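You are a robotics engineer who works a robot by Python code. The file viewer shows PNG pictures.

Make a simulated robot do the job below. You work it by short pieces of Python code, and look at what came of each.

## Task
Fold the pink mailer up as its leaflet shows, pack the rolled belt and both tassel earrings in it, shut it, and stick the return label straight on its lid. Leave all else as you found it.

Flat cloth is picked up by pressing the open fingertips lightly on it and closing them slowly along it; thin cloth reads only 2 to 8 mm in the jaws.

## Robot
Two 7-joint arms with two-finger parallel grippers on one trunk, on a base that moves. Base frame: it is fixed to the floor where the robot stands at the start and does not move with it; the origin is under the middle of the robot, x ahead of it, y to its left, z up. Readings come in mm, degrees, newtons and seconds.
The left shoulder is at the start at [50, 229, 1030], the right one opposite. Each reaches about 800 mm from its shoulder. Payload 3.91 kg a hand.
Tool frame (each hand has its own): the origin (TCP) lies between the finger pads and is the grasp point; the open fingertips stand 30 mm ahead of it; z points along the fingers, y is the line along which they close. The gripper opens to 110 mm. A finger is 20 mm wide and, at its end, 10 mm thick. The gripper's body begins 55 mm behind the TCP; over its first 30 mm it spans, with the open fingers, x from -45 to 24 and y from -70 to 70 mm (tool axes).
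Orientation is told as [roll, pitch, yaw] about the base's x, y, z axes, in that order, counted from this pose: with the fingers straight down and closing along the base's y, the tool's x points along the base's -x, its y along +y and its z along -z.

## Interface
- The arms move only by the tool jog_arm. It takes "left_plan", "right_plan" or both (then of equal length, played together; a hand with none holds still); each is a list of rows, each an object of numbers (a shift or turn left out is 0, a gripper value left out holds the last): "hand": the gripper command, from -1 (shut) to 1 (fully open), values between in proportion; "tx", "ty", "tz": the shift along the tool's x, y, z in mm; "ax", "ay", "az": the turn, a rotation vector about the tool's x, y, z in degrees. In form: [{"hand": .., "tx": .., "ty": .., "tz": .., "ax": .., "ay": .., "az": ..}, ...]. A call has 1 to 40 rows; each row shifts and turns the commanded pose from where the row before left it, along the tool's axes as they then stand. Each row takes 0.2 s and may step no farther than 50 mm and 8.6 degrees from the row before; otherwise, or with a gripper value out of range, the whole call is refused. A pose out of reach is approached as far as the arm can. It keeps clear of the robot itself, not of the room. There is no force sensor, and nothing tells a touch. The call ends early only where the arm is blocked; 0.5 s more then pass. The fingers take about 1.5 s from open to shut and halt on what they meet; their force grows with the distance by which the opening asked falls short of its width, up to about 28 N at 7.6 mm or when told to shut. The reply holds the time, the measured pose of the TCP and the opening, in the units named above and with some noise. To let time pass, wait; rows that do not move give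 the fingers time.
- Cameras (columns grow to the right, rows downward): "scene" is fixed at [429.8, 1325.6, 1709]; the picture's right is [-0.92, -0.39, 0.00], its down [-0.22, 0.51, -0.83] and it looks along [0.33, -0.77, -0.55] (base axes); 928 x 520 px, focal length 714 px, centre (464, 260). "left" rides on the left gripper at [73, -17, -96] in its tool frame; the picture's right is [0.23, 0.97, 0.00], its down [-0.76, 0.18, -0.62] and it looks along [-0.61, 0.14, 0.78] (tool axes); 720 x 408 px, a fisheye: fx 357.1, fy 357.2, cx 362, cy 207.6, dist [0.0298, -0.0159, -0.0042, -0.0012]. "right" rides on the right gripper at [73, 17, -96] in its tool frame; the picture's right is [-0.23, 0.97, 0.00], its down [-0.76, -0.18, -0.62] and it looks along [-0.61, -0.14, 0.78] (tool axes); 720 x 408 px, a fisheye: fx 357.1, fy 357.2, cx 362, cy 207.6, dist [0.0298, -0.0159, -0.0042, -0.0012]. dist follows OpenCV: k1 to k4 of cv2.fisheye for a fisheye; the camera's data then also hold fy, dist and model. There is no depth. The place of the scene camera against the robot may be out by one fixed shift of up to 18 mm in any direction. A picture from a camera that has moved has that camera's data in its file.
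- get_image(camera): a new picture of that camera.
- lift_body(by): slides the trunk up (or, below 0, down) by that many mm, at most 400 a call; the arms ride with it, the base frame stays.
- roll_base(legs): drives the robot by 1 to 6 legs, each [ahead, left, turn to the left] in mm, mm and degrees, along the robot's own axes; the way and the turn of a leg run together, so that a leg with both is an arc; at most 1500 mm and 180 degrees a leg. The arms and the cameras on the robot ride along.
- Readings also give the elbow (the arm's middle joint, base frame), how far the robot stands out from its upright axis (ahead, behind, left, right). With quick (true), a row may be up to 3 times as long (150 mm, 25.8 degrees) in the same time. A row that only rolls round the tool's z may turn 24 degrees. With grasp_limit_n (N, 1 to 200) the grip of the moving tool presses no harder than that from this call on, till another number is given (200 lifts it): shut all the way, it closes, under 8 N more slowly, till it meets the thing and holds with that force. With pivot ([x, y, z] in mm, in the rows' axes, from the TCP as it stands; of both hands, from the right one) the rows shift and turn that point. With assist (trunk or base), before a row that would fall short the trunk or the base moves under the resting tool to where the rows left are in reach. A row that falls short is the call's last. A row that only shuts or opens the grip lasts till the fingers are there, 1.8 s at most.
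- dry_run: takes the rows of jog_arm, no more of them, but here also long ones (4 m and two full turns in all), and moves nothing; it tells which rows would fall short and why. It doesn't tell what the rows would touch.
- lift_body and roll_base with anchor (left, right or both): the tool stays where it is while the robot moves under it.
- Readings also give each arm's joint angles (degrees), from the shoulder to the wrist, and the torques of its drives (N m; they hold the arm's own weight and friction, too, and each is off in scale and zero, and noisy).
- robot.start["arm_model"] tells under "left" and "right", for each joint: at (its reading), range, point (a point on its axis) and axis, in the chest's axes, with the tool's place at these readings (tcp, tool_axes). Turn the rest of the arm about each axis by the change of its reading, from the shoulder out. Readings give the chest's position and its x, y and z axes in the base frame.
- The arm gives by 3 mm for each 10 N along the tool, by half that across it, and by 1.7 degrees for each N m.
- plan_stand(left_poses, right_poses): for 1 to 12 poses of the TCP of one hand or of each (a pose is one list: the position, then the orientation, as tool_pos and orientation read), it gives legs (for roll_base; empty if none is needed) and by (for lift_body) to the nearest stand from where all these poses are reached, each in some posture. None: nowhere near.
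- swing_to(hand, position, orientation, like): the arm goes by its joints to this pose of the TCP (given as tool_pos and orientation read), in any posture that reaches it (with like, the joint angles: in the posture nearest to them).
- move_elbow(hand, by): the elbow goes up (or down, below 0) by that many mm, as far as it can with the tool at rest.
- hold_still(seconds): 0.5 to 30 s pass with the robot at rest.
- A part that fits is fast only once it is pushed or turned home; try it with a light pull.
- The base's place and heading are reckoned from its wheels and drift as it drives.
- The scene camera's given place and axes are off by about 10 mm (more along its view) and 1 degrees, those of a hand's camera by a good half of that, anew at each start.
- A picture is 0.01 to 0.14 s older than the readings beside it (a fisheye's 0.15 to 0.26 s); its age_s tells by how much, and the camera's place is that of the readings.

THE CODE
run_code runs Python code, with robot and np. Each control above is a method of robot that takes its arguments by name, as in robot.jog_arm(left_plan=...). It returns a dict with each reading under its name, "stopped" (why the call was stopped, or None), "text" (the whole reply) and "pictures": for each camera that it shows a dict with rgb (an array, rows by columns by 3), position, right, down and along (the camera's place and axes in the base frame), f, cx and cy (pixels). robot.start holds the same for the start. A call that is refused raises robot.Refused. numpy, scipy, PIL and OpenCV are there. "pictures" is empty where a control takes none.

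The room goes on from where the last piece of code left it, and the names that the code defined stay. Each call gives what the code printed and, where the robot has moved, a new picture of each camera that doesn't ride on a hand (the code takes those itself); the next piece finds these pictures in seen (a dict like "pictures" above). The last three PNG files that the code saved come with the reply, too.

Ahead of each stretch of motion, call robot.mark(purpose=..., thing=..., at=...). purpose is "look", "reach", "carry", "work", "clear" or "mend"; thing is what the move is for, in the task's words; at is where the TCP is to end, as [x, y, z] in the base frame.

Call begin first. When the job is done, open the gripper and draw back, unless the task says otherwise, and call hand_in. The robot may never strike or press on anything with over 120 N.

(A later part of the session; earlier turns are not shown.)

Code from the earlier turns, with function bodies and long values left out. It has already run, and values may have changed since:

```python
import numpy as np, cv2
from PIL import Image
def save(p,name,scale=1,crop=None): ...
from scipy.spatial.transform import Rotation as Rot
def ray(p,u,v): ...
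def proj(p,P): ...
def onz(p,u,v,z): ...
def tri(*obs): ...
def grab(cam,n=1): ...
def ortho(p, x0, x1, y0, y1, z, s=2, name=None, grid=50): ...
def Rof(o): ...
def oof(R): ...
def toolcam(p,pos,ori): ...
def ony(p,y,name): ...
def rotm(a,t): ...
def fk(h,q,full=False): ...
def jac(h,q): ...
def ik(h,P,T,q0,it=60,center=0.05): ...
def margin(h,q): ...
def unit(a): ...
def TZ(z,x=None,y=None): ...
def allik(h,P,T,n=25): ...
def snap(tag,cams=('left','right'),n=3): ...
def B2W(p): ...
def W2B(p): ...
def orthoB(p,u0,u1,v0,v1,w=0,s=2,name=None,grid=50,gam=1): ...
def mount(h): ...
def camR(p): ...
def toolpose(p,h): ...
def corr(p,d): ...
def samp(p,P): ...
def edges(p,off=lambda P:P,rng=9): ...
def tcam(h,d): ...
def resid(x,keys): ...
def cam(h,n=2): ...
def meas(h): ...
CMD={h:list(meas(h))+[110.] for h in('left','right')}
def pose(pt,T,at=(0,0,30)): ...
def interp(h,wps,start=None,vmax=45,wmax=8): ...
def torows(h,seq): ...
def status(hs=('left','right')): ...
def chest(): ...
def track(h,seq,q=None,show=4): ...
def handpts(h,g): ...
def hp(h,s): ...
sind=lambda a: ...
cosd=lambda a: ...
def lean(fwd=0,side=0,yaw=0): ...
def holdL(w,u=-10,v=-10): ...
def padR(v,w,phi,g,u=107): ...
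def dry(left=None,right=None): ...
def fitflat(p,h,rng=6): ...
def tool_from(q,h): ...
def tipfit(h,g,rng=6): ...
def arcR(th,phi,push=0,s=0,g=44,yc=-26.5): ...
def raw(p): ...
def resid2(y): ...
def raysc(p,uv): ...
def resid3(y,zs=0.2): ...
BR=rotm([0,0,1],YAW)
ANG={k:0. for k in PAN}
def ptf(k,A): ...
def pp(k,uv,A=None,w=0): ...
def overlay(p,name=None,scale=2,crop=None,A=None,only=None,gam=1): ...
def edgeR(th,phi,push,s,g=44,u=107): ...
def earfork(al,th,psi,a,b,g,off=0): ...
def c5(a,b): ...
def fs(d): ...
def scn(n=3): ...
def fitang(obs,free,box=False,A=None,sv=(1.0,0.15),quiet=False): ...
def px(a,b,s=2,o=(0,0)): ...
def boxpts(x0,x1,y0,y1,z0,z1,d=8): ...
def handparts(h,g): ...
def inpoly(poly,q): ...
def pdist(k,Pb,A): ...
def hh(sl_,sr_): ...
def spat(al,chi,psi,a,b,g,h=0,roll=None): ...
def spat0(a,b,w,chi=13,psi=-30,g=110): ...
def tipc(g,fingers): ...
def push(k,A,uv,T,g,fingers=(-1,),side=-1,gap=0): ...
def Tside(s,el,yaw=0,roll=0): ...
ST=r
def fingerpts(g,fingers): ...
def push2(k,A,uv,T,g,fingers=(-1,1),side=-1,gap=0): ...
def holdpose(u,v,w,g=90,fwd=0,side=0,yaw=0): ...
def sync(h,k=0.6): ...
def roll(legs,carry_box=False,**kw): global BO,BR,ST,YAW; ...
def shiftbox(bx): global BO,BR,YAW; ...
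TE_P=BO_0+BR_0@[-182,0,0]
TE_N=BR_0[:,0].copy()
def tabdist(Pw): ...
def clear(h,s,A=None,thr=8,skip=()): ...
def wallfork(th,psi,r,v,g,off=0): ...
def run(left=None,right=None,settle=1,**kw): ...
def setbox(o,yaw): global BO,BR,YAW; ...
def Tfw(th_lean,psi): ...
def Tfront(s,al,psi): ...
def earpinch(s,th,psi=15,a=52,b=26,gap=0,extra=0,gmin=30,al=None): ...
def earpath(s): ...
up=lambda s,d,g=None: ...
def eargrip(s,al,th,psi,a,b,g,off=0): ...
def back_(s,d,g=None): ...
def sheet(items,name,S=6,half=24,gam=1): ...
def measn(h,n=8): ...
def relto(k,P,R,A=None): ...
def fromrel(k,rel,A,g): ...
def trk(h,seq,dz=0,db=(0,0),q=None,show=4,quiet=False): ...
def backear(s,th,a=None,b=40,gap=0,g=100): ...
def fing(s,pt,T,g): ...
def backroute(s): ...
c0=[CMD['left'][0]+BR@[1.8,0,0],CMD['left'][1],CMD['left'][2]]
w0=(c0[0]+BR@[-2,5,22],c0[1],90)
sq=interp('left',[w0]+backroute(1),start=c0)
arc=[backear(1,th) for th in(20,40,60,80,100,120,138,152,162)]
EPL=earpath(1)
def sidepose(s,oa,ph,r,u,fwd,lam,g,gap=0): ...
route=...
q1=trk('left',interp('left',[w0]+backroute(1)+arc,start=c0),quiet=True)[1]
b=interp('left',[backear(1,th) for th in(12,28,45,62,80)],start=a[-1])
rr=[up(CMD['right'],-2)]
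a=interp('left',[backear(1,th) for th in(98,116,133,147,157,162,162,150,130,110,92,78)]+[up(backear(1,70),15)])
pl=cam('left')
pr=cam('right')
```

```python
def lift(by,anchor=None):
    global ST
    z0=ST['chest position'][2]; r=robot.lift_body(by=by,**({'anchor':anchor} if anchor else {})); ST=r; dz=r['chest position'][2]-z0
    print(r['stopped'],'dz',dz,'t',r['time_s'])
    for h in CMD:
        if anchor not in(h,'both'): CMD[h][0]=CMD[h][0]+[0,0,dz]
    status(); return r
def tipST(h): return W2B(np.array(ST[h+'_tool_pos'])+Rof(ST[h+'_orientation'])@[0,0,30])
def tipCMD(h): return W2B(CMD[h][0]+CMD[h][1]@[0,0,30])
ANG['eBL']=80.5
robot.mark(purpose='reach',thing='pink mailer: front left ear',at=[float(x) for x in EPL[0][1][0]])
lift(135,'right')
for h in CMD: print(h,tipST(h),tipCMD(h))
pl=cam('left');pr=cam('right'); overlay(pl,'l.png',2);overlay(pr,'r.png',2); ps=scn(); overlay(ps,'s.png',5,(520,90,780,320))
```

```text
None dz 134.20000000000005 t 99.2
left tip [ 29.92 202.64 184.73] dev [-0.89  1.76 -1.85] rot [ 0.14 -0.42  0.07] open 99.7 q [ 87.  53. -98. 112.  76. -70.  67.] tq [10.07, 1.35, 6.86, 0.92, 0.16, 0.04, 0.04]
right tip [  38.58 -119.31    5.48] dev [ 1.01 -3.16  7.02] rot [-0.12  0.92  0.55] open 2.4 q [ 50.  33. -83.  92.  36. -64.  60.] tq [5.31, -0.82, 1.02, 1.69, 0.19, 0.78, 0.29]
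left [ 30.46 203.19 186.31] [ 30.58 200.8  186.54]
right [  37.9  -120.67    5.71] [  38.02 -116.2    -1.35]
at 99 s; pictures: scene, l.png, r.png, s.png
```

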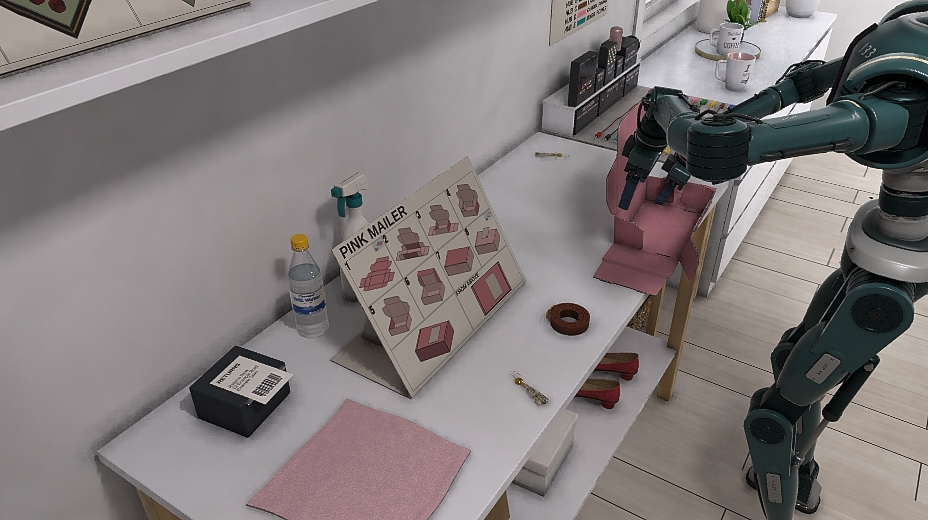

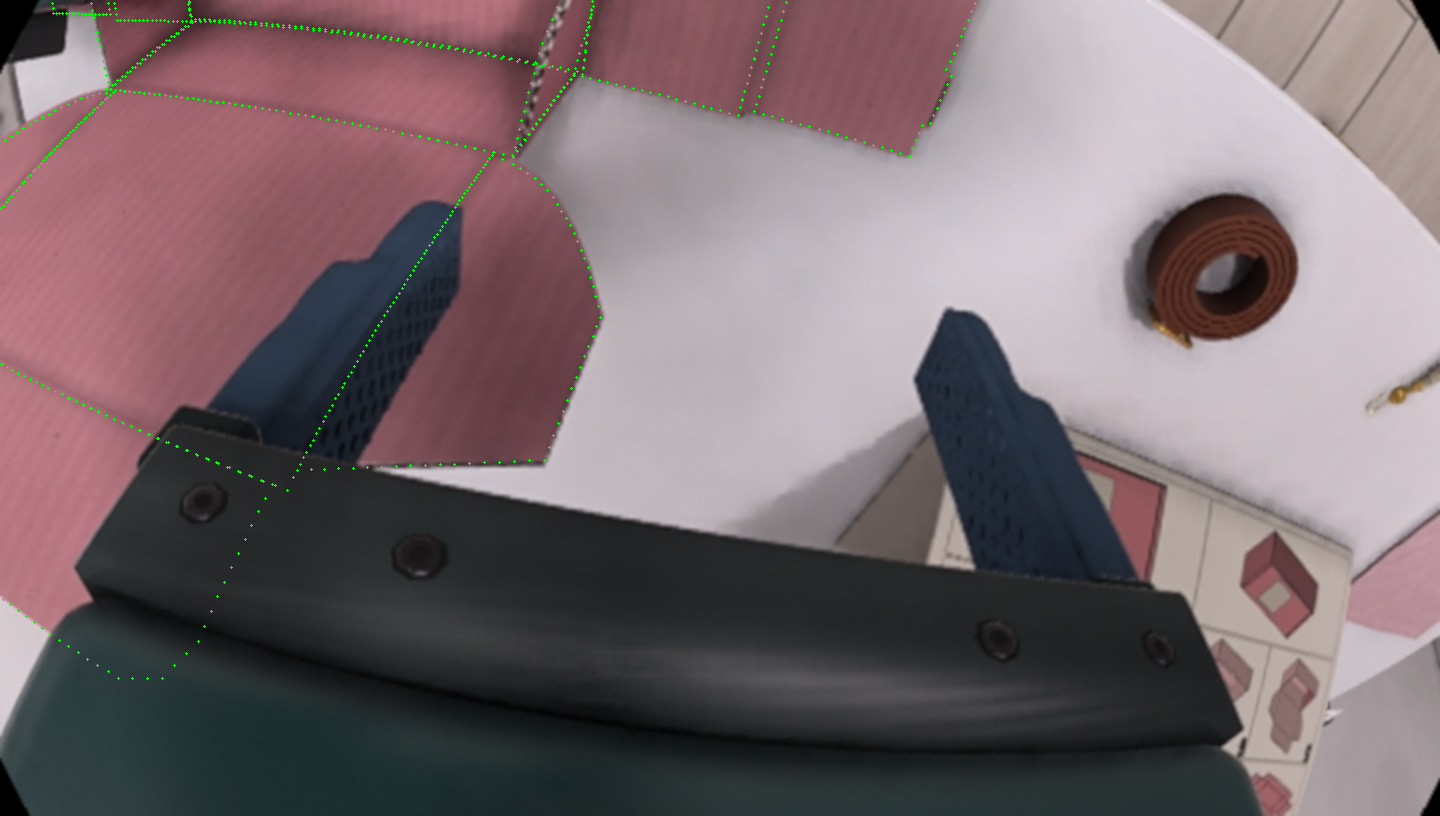

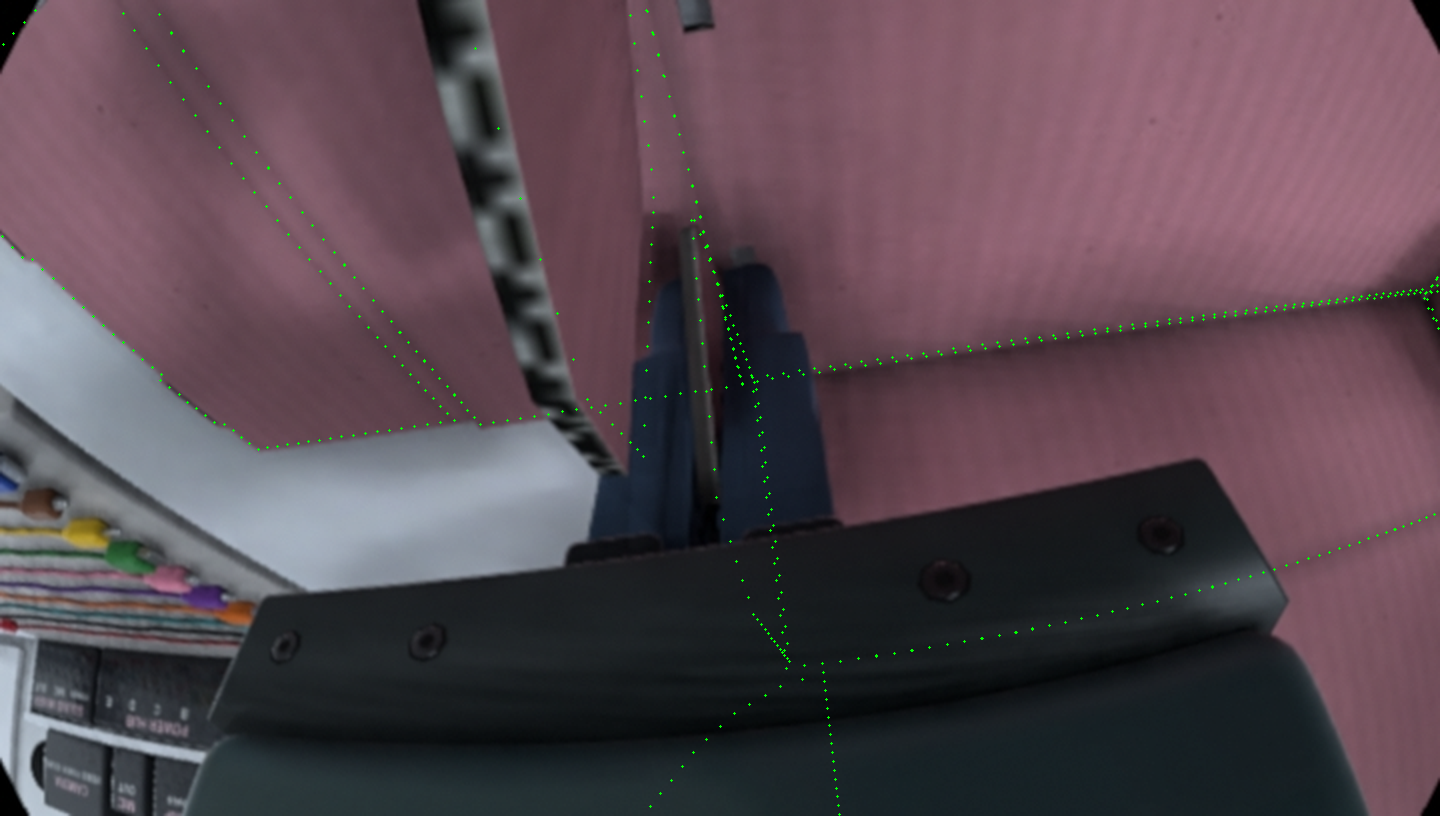

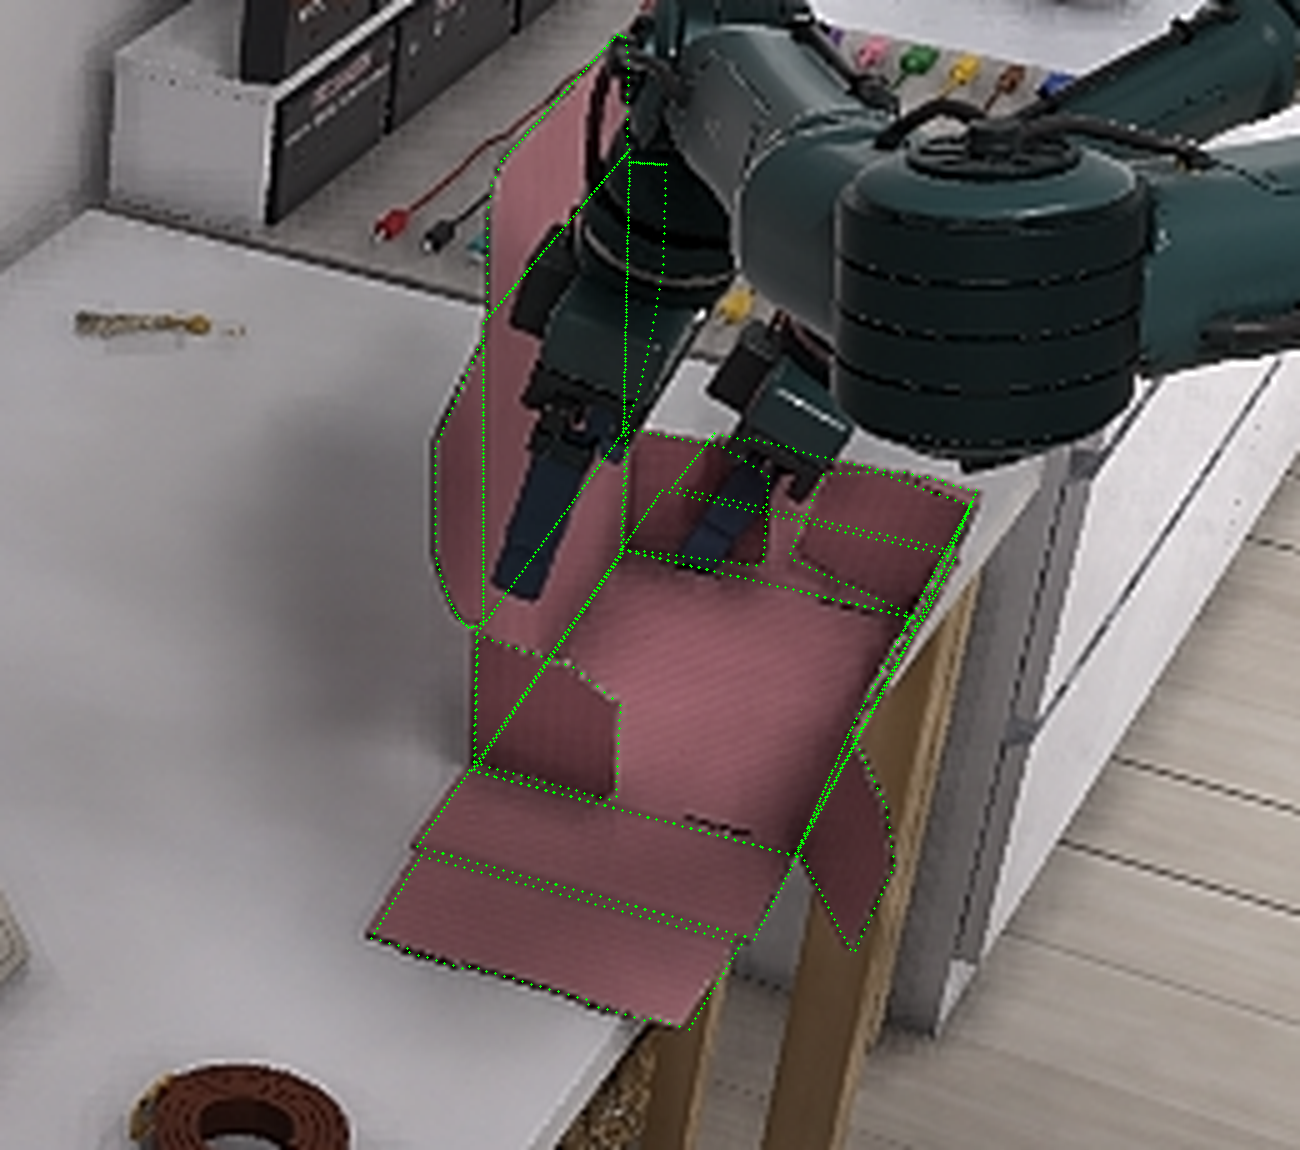

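```python
CMD['left'][0]=CMD['left'][0]+BR@[-0.4,1.6,-1.0]
PBELT=[pl]
EPL=earpath(1)
e0=earpinch(1,-36,gap=8,gmin=22)
def shf(s,d,g=None): return (s[0]+BR@np.array(d,float),s[1],s[2] if g is None else g)
a=interp('left',[shf(e0,(-6,2,48)),e0],wmax=8.5)
for s in a: print(W2B(s[0]+s[1]@[0,0,30]).round(),round(s[2]),clear('left',s,thr=15))
print(trk('left',a,show=5))
for th,s in EPL: print(th,W2B(s[0]+s[1]@[0,0,30]).round(),round(s[2],1),clear('left',s,dict(eFL=th),thr=8),hh(s,CMD['right']))
dry(left=a+interp('left',[e[1] for e in EPL[1:]],start=a[-1]))
```

```text
[ 14. 197. 174.] 93 
[ -3. 192. 163.] 86 
[-20. 186. 151.] 79 
[-37. 181. 140.] 72 
[-53. 176. 129.] 65 
[-70. 170. 117.] 57 
[-87. 165. 106.] 50 
[-104.  160.   94.] 43 
[-121.  154.   83.] 36 
[-139.  149.   71.] 29 f+/eFL 13
[-156.  144.   60.] 22 
[-153.  143.   36.] 22 
[-150.  142.   12.] 22 f+/eFL 10
0 [ 67.  54. -77. 116.  68. -79.  58.] err 0.0 marg 28
5 [ 45.  55. -70. 129.  51. -77.  25.] err 0.0 marg 15
10 [ 23.  52. -68. 134.  33. -74. -13.] err 0.0 marg 10
12 [ 16.  48. -65. 126.  29. -69. -18.] err 0.0 marg 18
((0, 10), array([ 16.21,  48.38, -64.58, 125.79,  28.77, -69.38, -18.02]))
-32 [-147.  145.   12.] 20  204
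-10 [-121.  166.   17.] 24 f+/eFL 1 211
15 [-101.  171.   21.] 34 f+/eFL 1 209
40 [-84. 165.  24.] 46 f+/eFL 0 199
65 [-69. 151.  27.] 51.9 f+/eFL 0 183
88 [-62. 131.  28.] 55.6 f-/F 8, f-/eFL 8, f+/eFL 1 163
110 [-59. 111.  29.] 53.1 f-/F 3, f-/eFL 3, f+/eFL 1 144
130 [-61.  93.  29.] 45.5 f-/F 1, f-/eFL 2, f+/eFL 1 127
147 [-66.  79.  28.] 35.2 f-/F 1, f+/eFL 1 115
158 [-70.  73.  27.] 26.1 f-/F 1, f+/eFL 1 109
163 [-72.  70.  26.] 21.5 f-/F 1, f+/eFL 1 108
every row is in reach
at 99 s; pictures: scene
```

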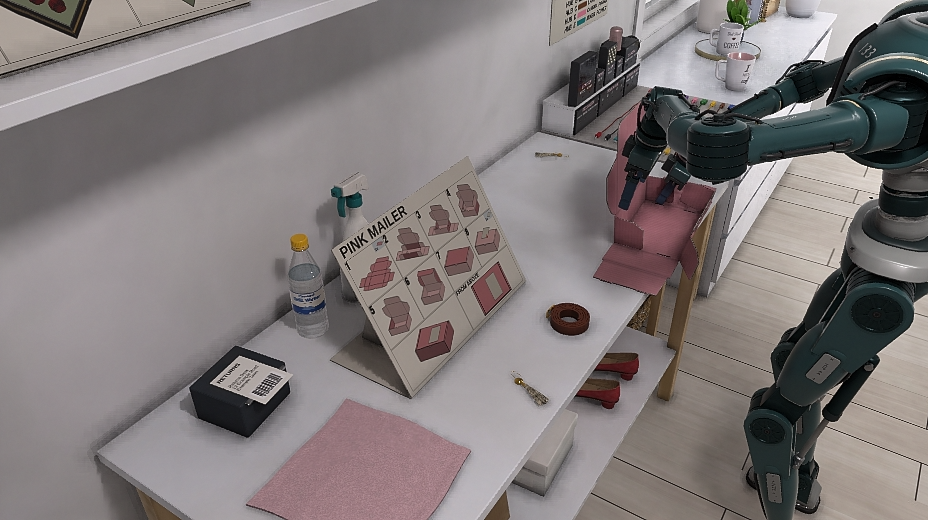

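```python
b=interp('left',[(*e[1],n) for e,n in zip(EPL[1:7],(2,1,2,2,2,2))],start=a[-1])
robot.mark(purpose='reach',thing='pink mailer: front left ear',at=[float(x) for x in a[-1][0]])
run(left=a,settle=0,quiet=True)
robot.mark(purpose='work',thing='pink mailer: front left ear',at=[float(x) for x in b[-1][0]])
run(left=b,settle=2); ANG['eFL']=110; print(tipST('left'),tipCMD('left'))
pl=cam('left');pr=cam('right'); overlay(pl,'l.png',2); ps=scn(); overlay(ps,'s.png',5,(520,90,780,320))
```

```text
TEXT: ["left joints allow a turn about the tool's z of: [210.0, -240.0]"]
TEXT: ["left joints allow a turn about the tool's z of: [200.0, -240.0]"]
t 104.9
left tip [-56.41 108.81  27.57] dev [ 2.18 -2.32 -1.37] rot [-0.15 -0.54 -0.02] open 52.8 q [  78.   38. -121.  112.   48.  -45.    7.] tq [8.27, 1.32, 5.63, 3.17, 0.04, 0.28, 0.05]
[-56.43 109.3   28.87] [-58.86 111.21  28.88]
at 105 s; pictures: scene, l.png, s.png
```

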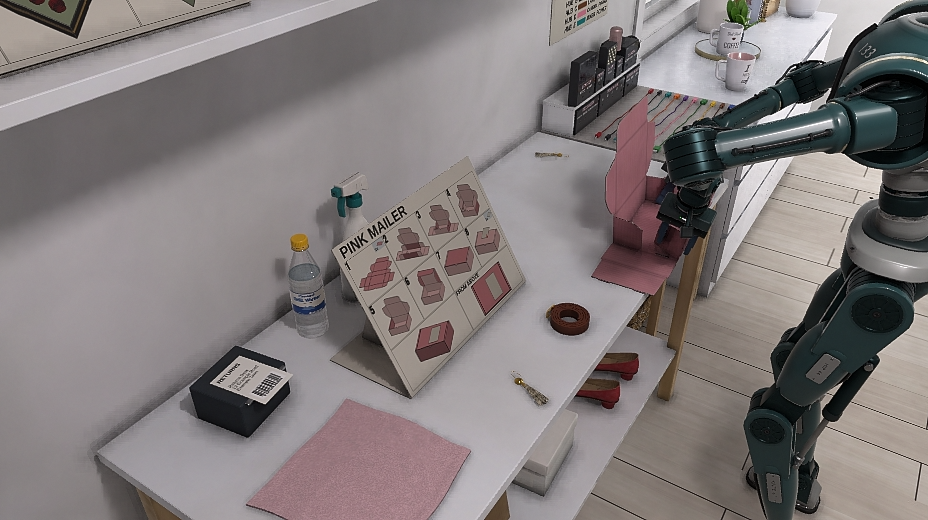

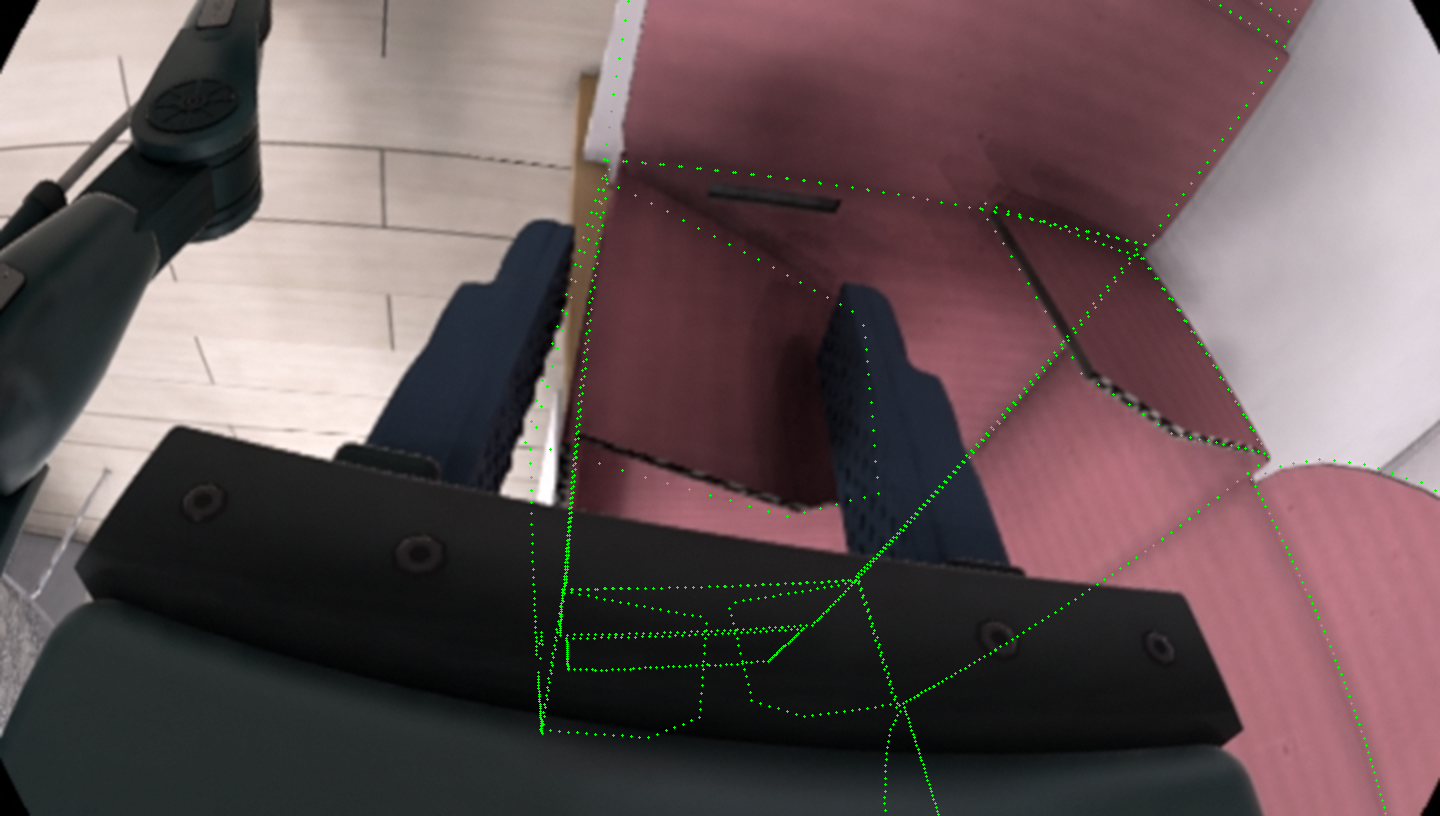

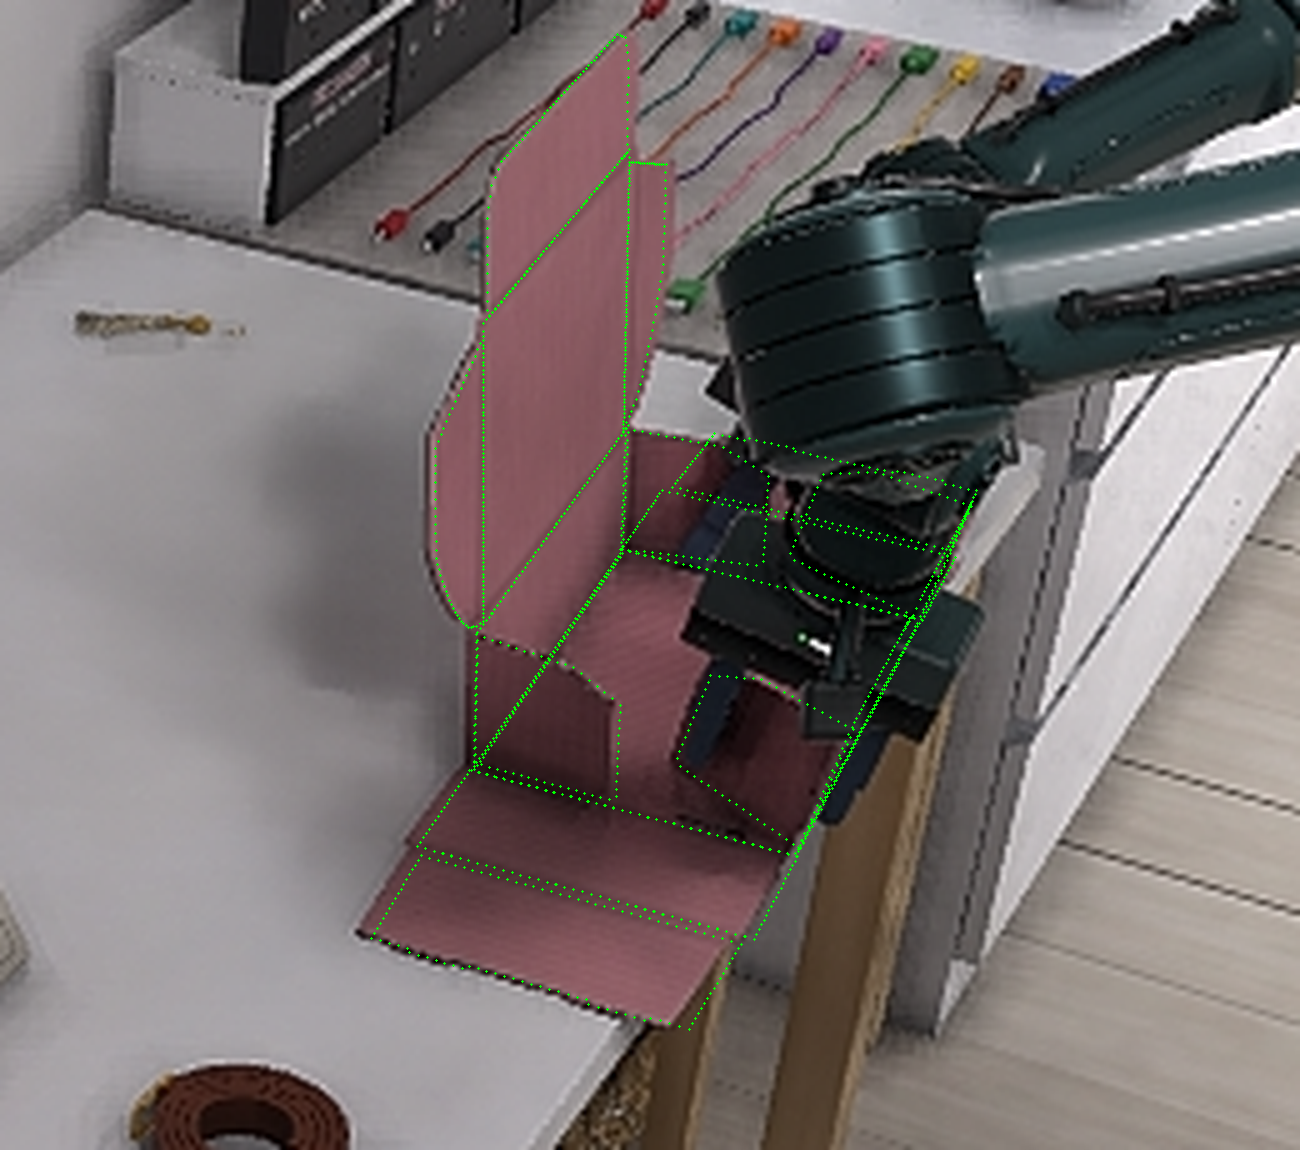

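```python
save(pl,'l.png',2)
obs=[(pl,'oL',(77,193.2),px(1290,55)),(pl,'base',(-24,113.5),px(838,206)),(pl,'base',(-56,113.5),px(709,191)),(pl,'eBL',(81,189.4,-0.8),px(995,208)),(pl,'eBL',(130,189.4,-0.8),px(1091,374)),(pl,'B',(149,117.3),px(1270,457)),
(pl,'eFL',(-147.5,119,-0.8),px(580,436)),(pl,'eFL',(-143,166,-0.8),px(800,510)),(pl,'oL',(-77,121),px(622,160)),
(pr,'iR',(70.5,-271.2),px(259,449)),(pr,'base',(-24,-113.5),px(697,28)),(pr,'base',(24,-113.5),px(744,247)),
(ps,'iL',(70.5,271.2),px(357,932,5,(520,90))),(ps,'iL',(-70.5,271.2),px(675,1026,5,(520,90)))]
sheet([(o[0],o[3]) for o in obs],'sh.png',gam=0.7)
a,bx=fitang(obs,['eBL','B','F','eFL'],box=True)
overlay(pr,'r.png',2)
```

```text
{'eBL': (81.0, 0.4), 'B': (84.1, 0.4), 'F': (82.0, 0.4), 'eFL': (116.1, 0.8)} box [ 1.41  0.82 -0.6 ] [0.88 1.06 0.21] 
res [-1.  -0.2  0.9  0.4  0.2 -0.6 -3.1 -0.2  0.6  0.1 -0.1 -0.3 -0.1  1.5
  0.4  0.7 -0.3 -3.6 -0.5  0.3  0.8  1.1 -1.4 -2.4  0.3  0.2 -0.1 -0.1]
at 105 s; pictures: l.png, sh.png, r.png
```

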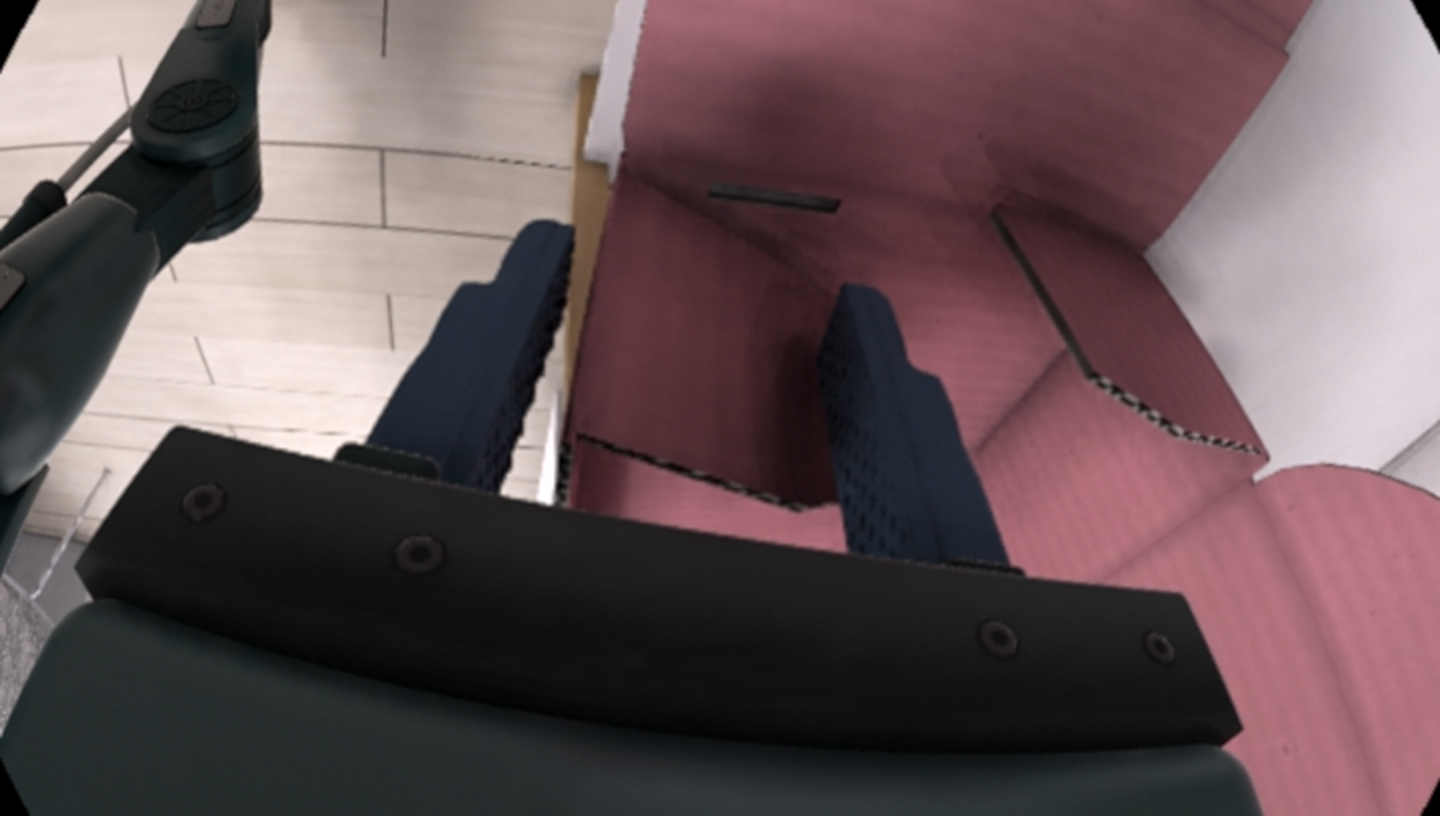

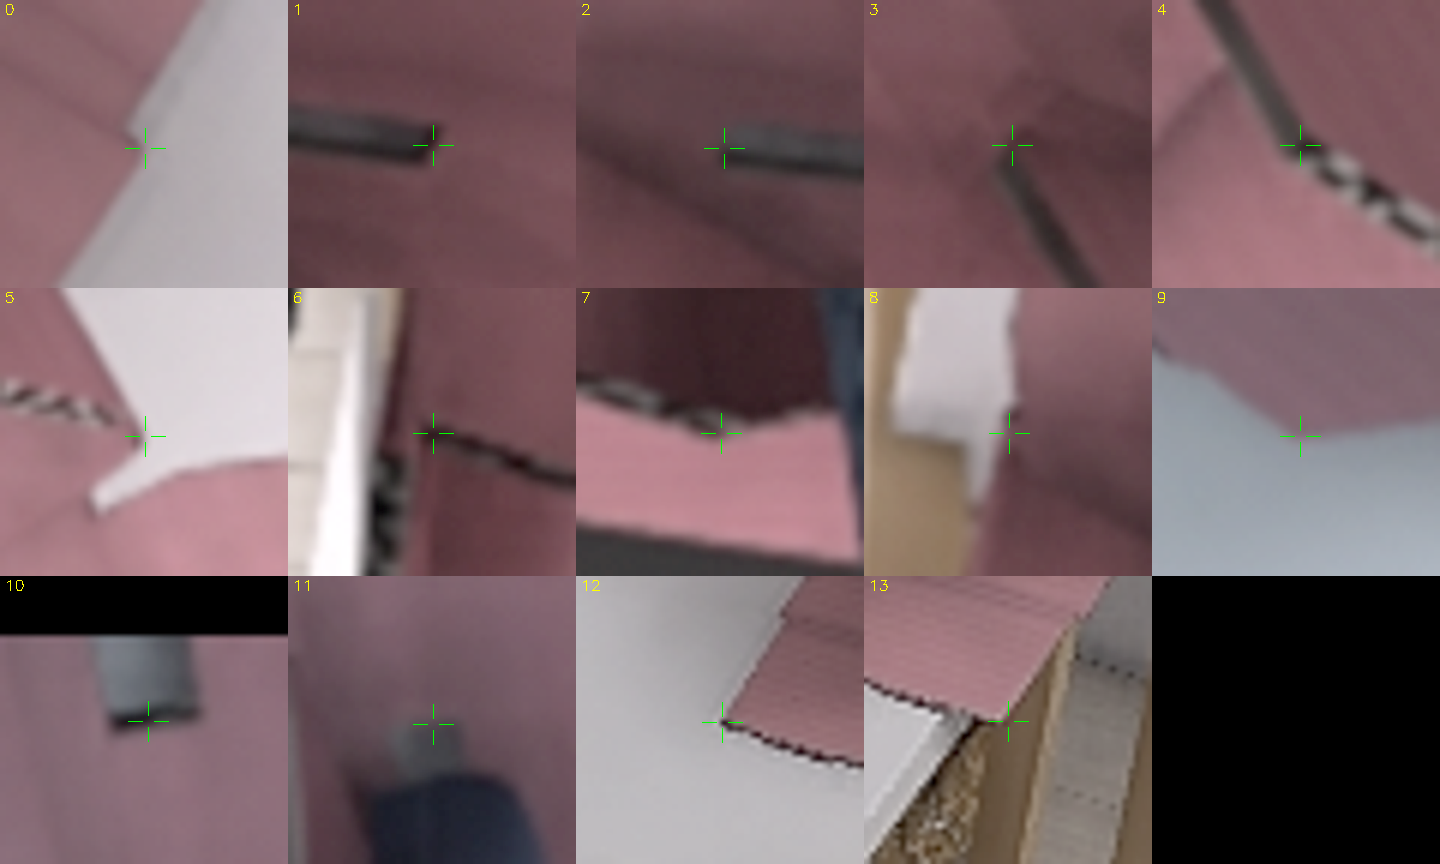

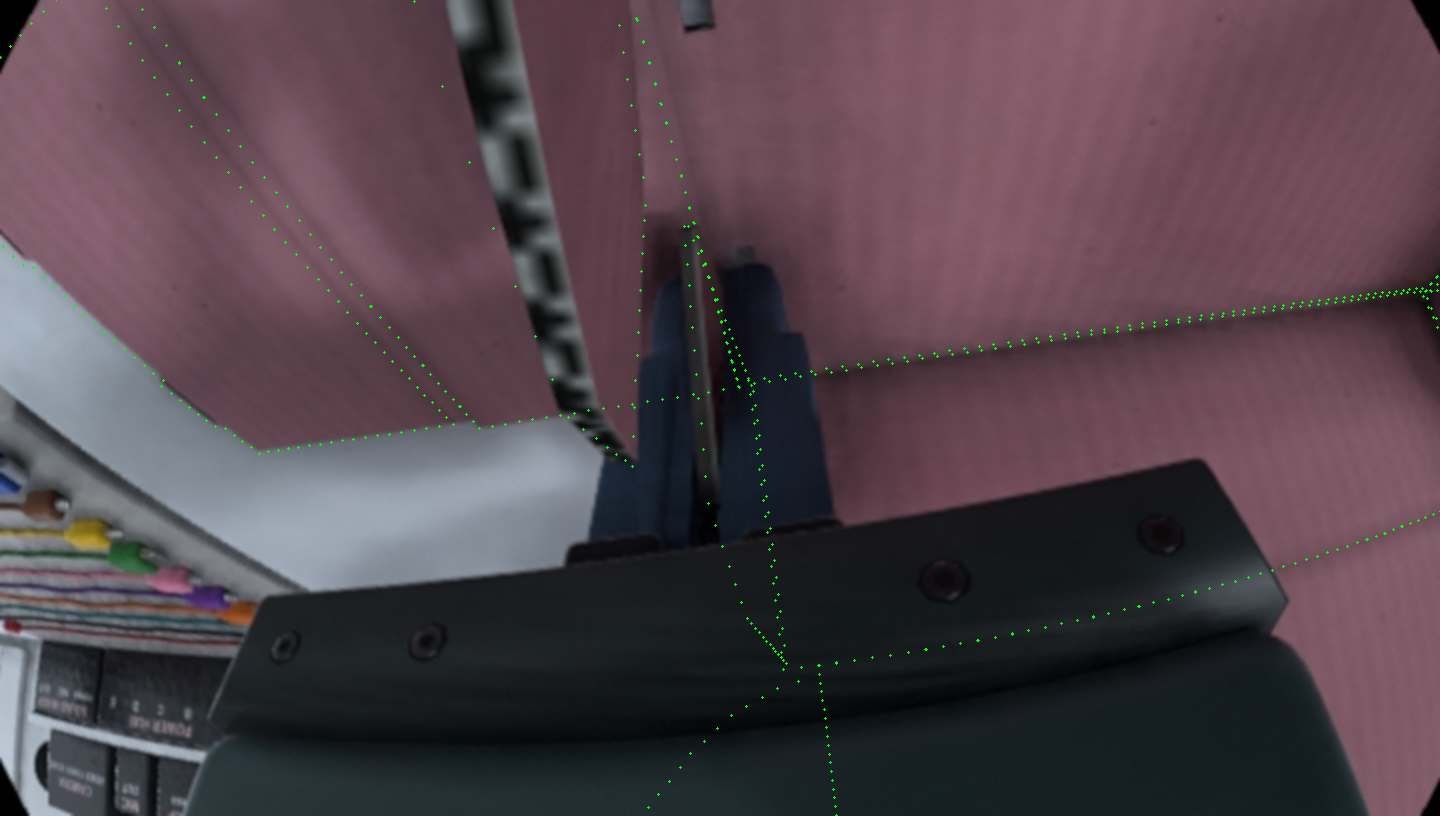

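```python
shiftbox(bx); ANG.update(eBL=81,B=84.1,F=81,eFL=115)
p=PBELT[0]; print('cam',W2B(p['position']))
for a_,b_ in[(1147,0),(1300,103),(1438,243)]: print(W2B(onz(p,*px(a_,b_),798.5)))
for a_,b_ in[(505,1150),(560,1090),(622,1020),(1030,462)]: print('scene',W2B(onz(ps,*px(a_,b_,5,(520,90)),798.5)))
def edge_u(v):
    n=BR.T@TE_N; q=W2B(TE_P); return q[0]-(v-q[1])*n[1]/n[0]
print([round(edge_u(v),1) for v in(-220,-120,0,120,220,273,400,600)],TE_N)
im=overlay(ps,None,8,(600,250,700,330))
for v in range(150,500,8):
    q=(proj(ps,B2W([edge_u(v),v,-1.9]))+0.5-[600,250])*8-0.5; cv2.circle(im,(int(q[0]),int(q[1])),1,(255,0,0),-1)
Image.fromarray(im).save('s.png')
im=overlay(p,None,4,(450,0,720,200))
for v in range(250,800,8):
    q=(proj(p,B2W([edge_u(v),v,-1.9]))+0.5-[450,0])*4-0.5; cv2.circle(im,(int(q[0]),int(q[1])),1,(255,0,0),-1)
Image.fromarray(im).save('l.png')
```

```text
box [ 562.79 -231.63  800.4 ] -6.79
cam [-65.9  203.51 296.31]
[-43.54 336.03  -1.9 ]
[-41.81 429.13  -1.9 ]
[-31.55 571.21  -1.9 ]
scene [-33.28 382.84  -1.9 ]
scene [-40.15 333.98  -1.9 ]
scene [-47.76 274.56  -1.9 ]
scene [ -86.4  -323.13   -1.9 ]
[np.float64(-82.5), np.float64(-75.6), np.float64(-67.4), np.float64(-59.2), np.float64(-52.3), np.float64(-48.6), np.float64(-39.9), np.float64(-26.2)] [ 0.98 -0.19  0.  ]
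at 105 s; pictures: s.png, l.png
```

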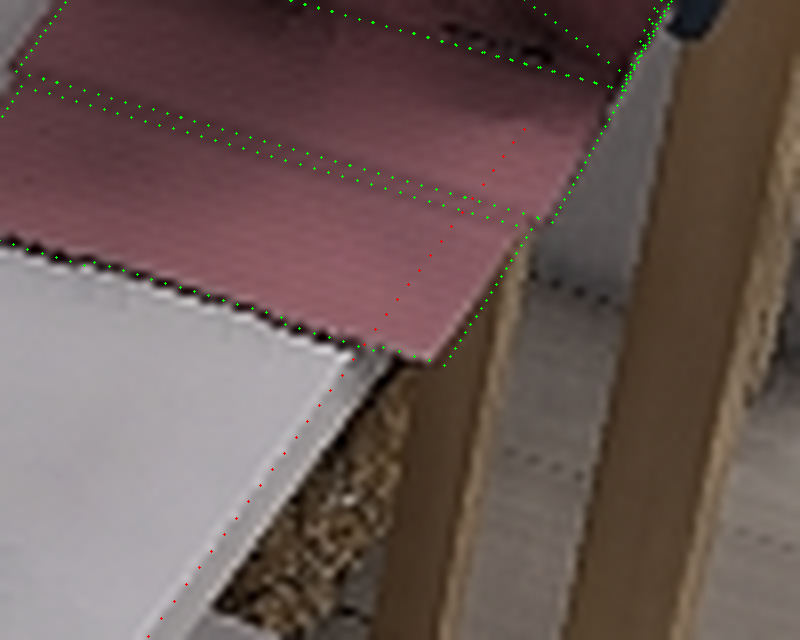

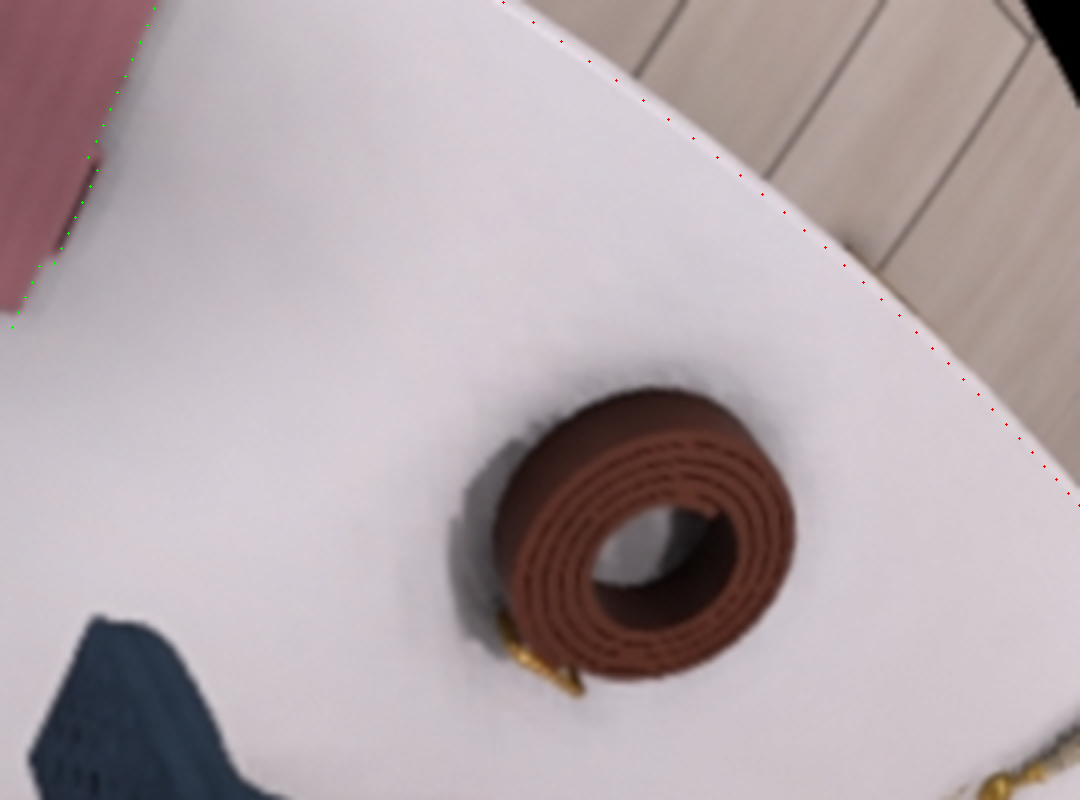

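```python
CMD['left'][0]=CMD['left'][0]+BR@[1.8,-1.8,-0.6]
ANG['F']=81
pin=[(*earpinch(1,th,gmin=10,extra=ex),n) for th,ex,n in((132,1,2),(147,0.5,2),(158,0,2),(163,0,2))]
rel=[(*earpinch(1,th,gmin=10,extra=ex),n) for th,ex,n in((150,3,2),(130,5,2),(108,7,2),(88,8,1),(70,9,1))]
a=interp('left',pin); a+=[a[-1]]; a+=interp('left',rel,start=a[-1])
A1=dict(eFL=83,F=80)
S0=sidepose(1,0,0,22,-67,48,0,60,gap=6); Spre=shf(S0,(-24,0,3))
mid=(shf(S0,(-20,-15,62))[0],(Rot.from_matrix(a[-1][1])*Rot.from_rotvec(0.8*Rot.from_matrix(a[-1][1].T@S0[1]).as_rotvec())).as_matrix(),60)
b=interp('left',[mid,Spre],start=a[-1],wmax=8.5)
for s in b+[S0]: print(W2B(s[0]+s[1]@[0,-s[2]/2-4,30]).round(),round(s[2]),clear('left',s,A1,thr=14))
print(trk('left',a+b,show=6))
SK=[(8,4,22,-67,48,0),(18,9,22,-65,46,2),(32,13,22,-55,40,6),(48,16,23,-44,32,11),(64,20,24,-32,23,16),(78,23,25,-20,14,19),(88,27,27,-10,7,20),(90,45,36,-3,2,20),(90,68,44,0,0,20),(90,90,50,0,0,20)]
for k in SK:
    s=sidepose(1,*k,60); print(k,W2B(s[0]+s[1]@[0,-34,30]).round(),W2B(s[0]+s[1]@[0,30,30]).round(),clear('left',s,dict(A1,oL=k[0],sL=k[1]/2,iL=k[1]/2),thr=10),hh(s,CMD['right']))
dry(left=a+b)
```

```text
[-98. 151.  22.] 53 
[-99. 156.  22.] 54 
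[-101.  162.   22.] 54 
[-101.  167.   23.] 55 
[-102.  173.   24.] 56 
[-101.  180.   25.] 57 
[-101.  187.   26.] 58 
[-100.  195.   28.] 59 
[-99. 204.  30.] 60 
[-96. 210.  12.] 60 
[-94. 215.  -6.] 60 f-/iL 13, f+/iL 12
[-91. 222. -24.] 60 
[-67. 222. -27.] 60 f-/table 8, f-/sL 14, f-/iL 5, f+/table 13
0 [ 46.  41. -82. 111.  46. -65. -15.] err 0.0 marg 33
6 [ 35.  34. -69. 110.  40. -74. -20.] err 0.0 marg 34
12 [ 34.  37. -68. 111.  43. -73. -22.] err 0.0 marg 33
18 [ 20.  51. -58. 119.  36. -62. -12.] err 0.0 marg 25
24 [ -6.  58. -48. 127.  -7. -52.  51.] err 0.0 marg 17
28 [-20.  43. -38. 115. -32. -49.  77.] err 0.0 marg 29
((0, 16), array([-20.22,  43.22, -38.02, 115.02, -31.79, -49.2 ,  77.47]))
(8, 4, 22, -67, 48, 0) [-67. 225.  -5.] [-67. 289.  -5.] f-/table 9, f-/iL 2 254
(18, 9, 22, -65, 46, 2) [-65. 225.  15.] [-65. 289.  12.] f-/iL -0 254
(32, 13, 22, -55, 40, 6) [-55. 225.  35.] [-55. 289.  28.] f-/iL 1 256
(48, 16, 23, -44, 32, 11) [-44. 206.  68.] [-44. 269.  56.] f-/iL 1 247
(64, 20, 24, -32, 23, 16) [-32. 165.  94.] [-32. 227.  76.] f-/iL 1 209
(78, 23, 25, -20, 14, 19) [-20. 137. 103.] [-20. 198.  82.] f-/iL -1 181
(88, 27, 27, -10, 7, 20) [-10. 114. 105.] [-10. 175.  83.] f-/iL -1 158
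(90, 45, 36, -3, 2, 20) [ -3.  95. 106.] [ -3. 155.  84.] f-/iL -0 137
(90, 68, 44, 0, 0, 20) [ 0. 77. 96.] [  0. 137.  74.] f-/iL 1 119
(90, 90, 50, 0, 0, 20) [-0. 66. 80.] [ -0. 126.  58.] f-/iL 1, f+/eFL 3, f+/eBL 1, f+/oL 5, f+/sL 9 108
every row is in reach
at 105 s; pictures: scene
```

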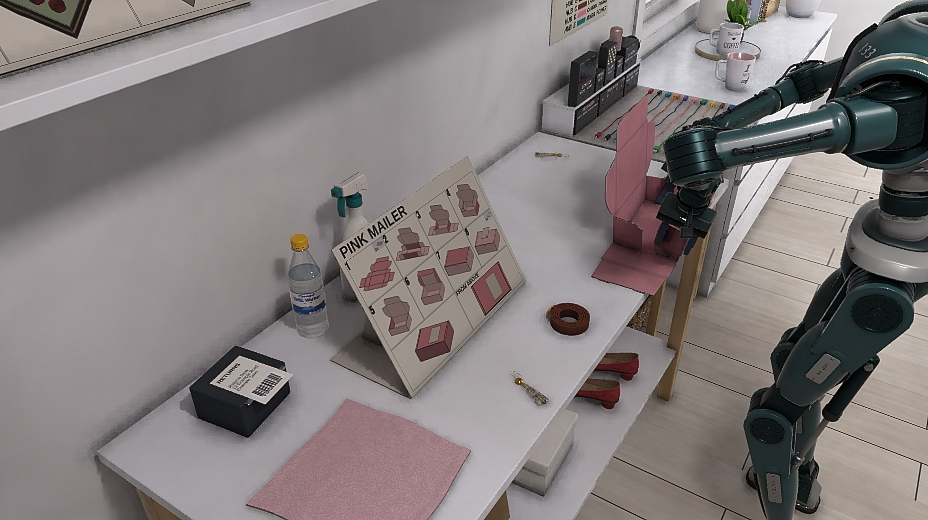

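```python
robot.mark(purpose='work',thing='pink mailer: front left ear',at=[float(x) for x in pin[-1][0]])
run(left=a,settle=0,quiet=True)
robot.mark(purpose='reach',thing='pink mailer: left side wall',at=[float(x) for x in b[-1][0]])
run(left=b,settle=2); ANG.update(A1); print(tipST('left'),tipCMD('left')); status(['right'])
pl=cam('left');pr=cam('right'); overlay(pl,'l.png',2); overlay(pr,'r.png',2); ps=scn(); overlay(ps,'s.png',5,(520,90,780,320))
```

```text
TEXT: ["left joints allow a turn about the tool's z of: [190.0, -250.0]"]
TEXT: ["left joints allow a turn about the tool's z of: [310.0, -170.0]"]
t 111.8
left tip [-90.2  256.01 -25.  ] dev [ 0.67  0.34 -1.21] rot [ 0.07 -0.38  0.11] open 59.2 q [ 26.  56. -97. 115. -30. -67. 111.] tq [3.44, 5.86, 3.0, 4.83, -0.36, -0.32, -0.01]
[-90.99 256.2  -22.37] [-91.   255.6  -23.94]
right tip [  37.75 -118.43    5.19] dev [ 0.25 -1.79  6.68] rot [-0.06  0.71  0.16] open 2.5 q [ 50.  33. -83.  92.  36. -65.  61.] tq [5.49, -0.38, 1.05, 1.18, 0.2, 0.54, 0.04]
at 112 s; pictures: scene, l.png, r.png, s.png
```

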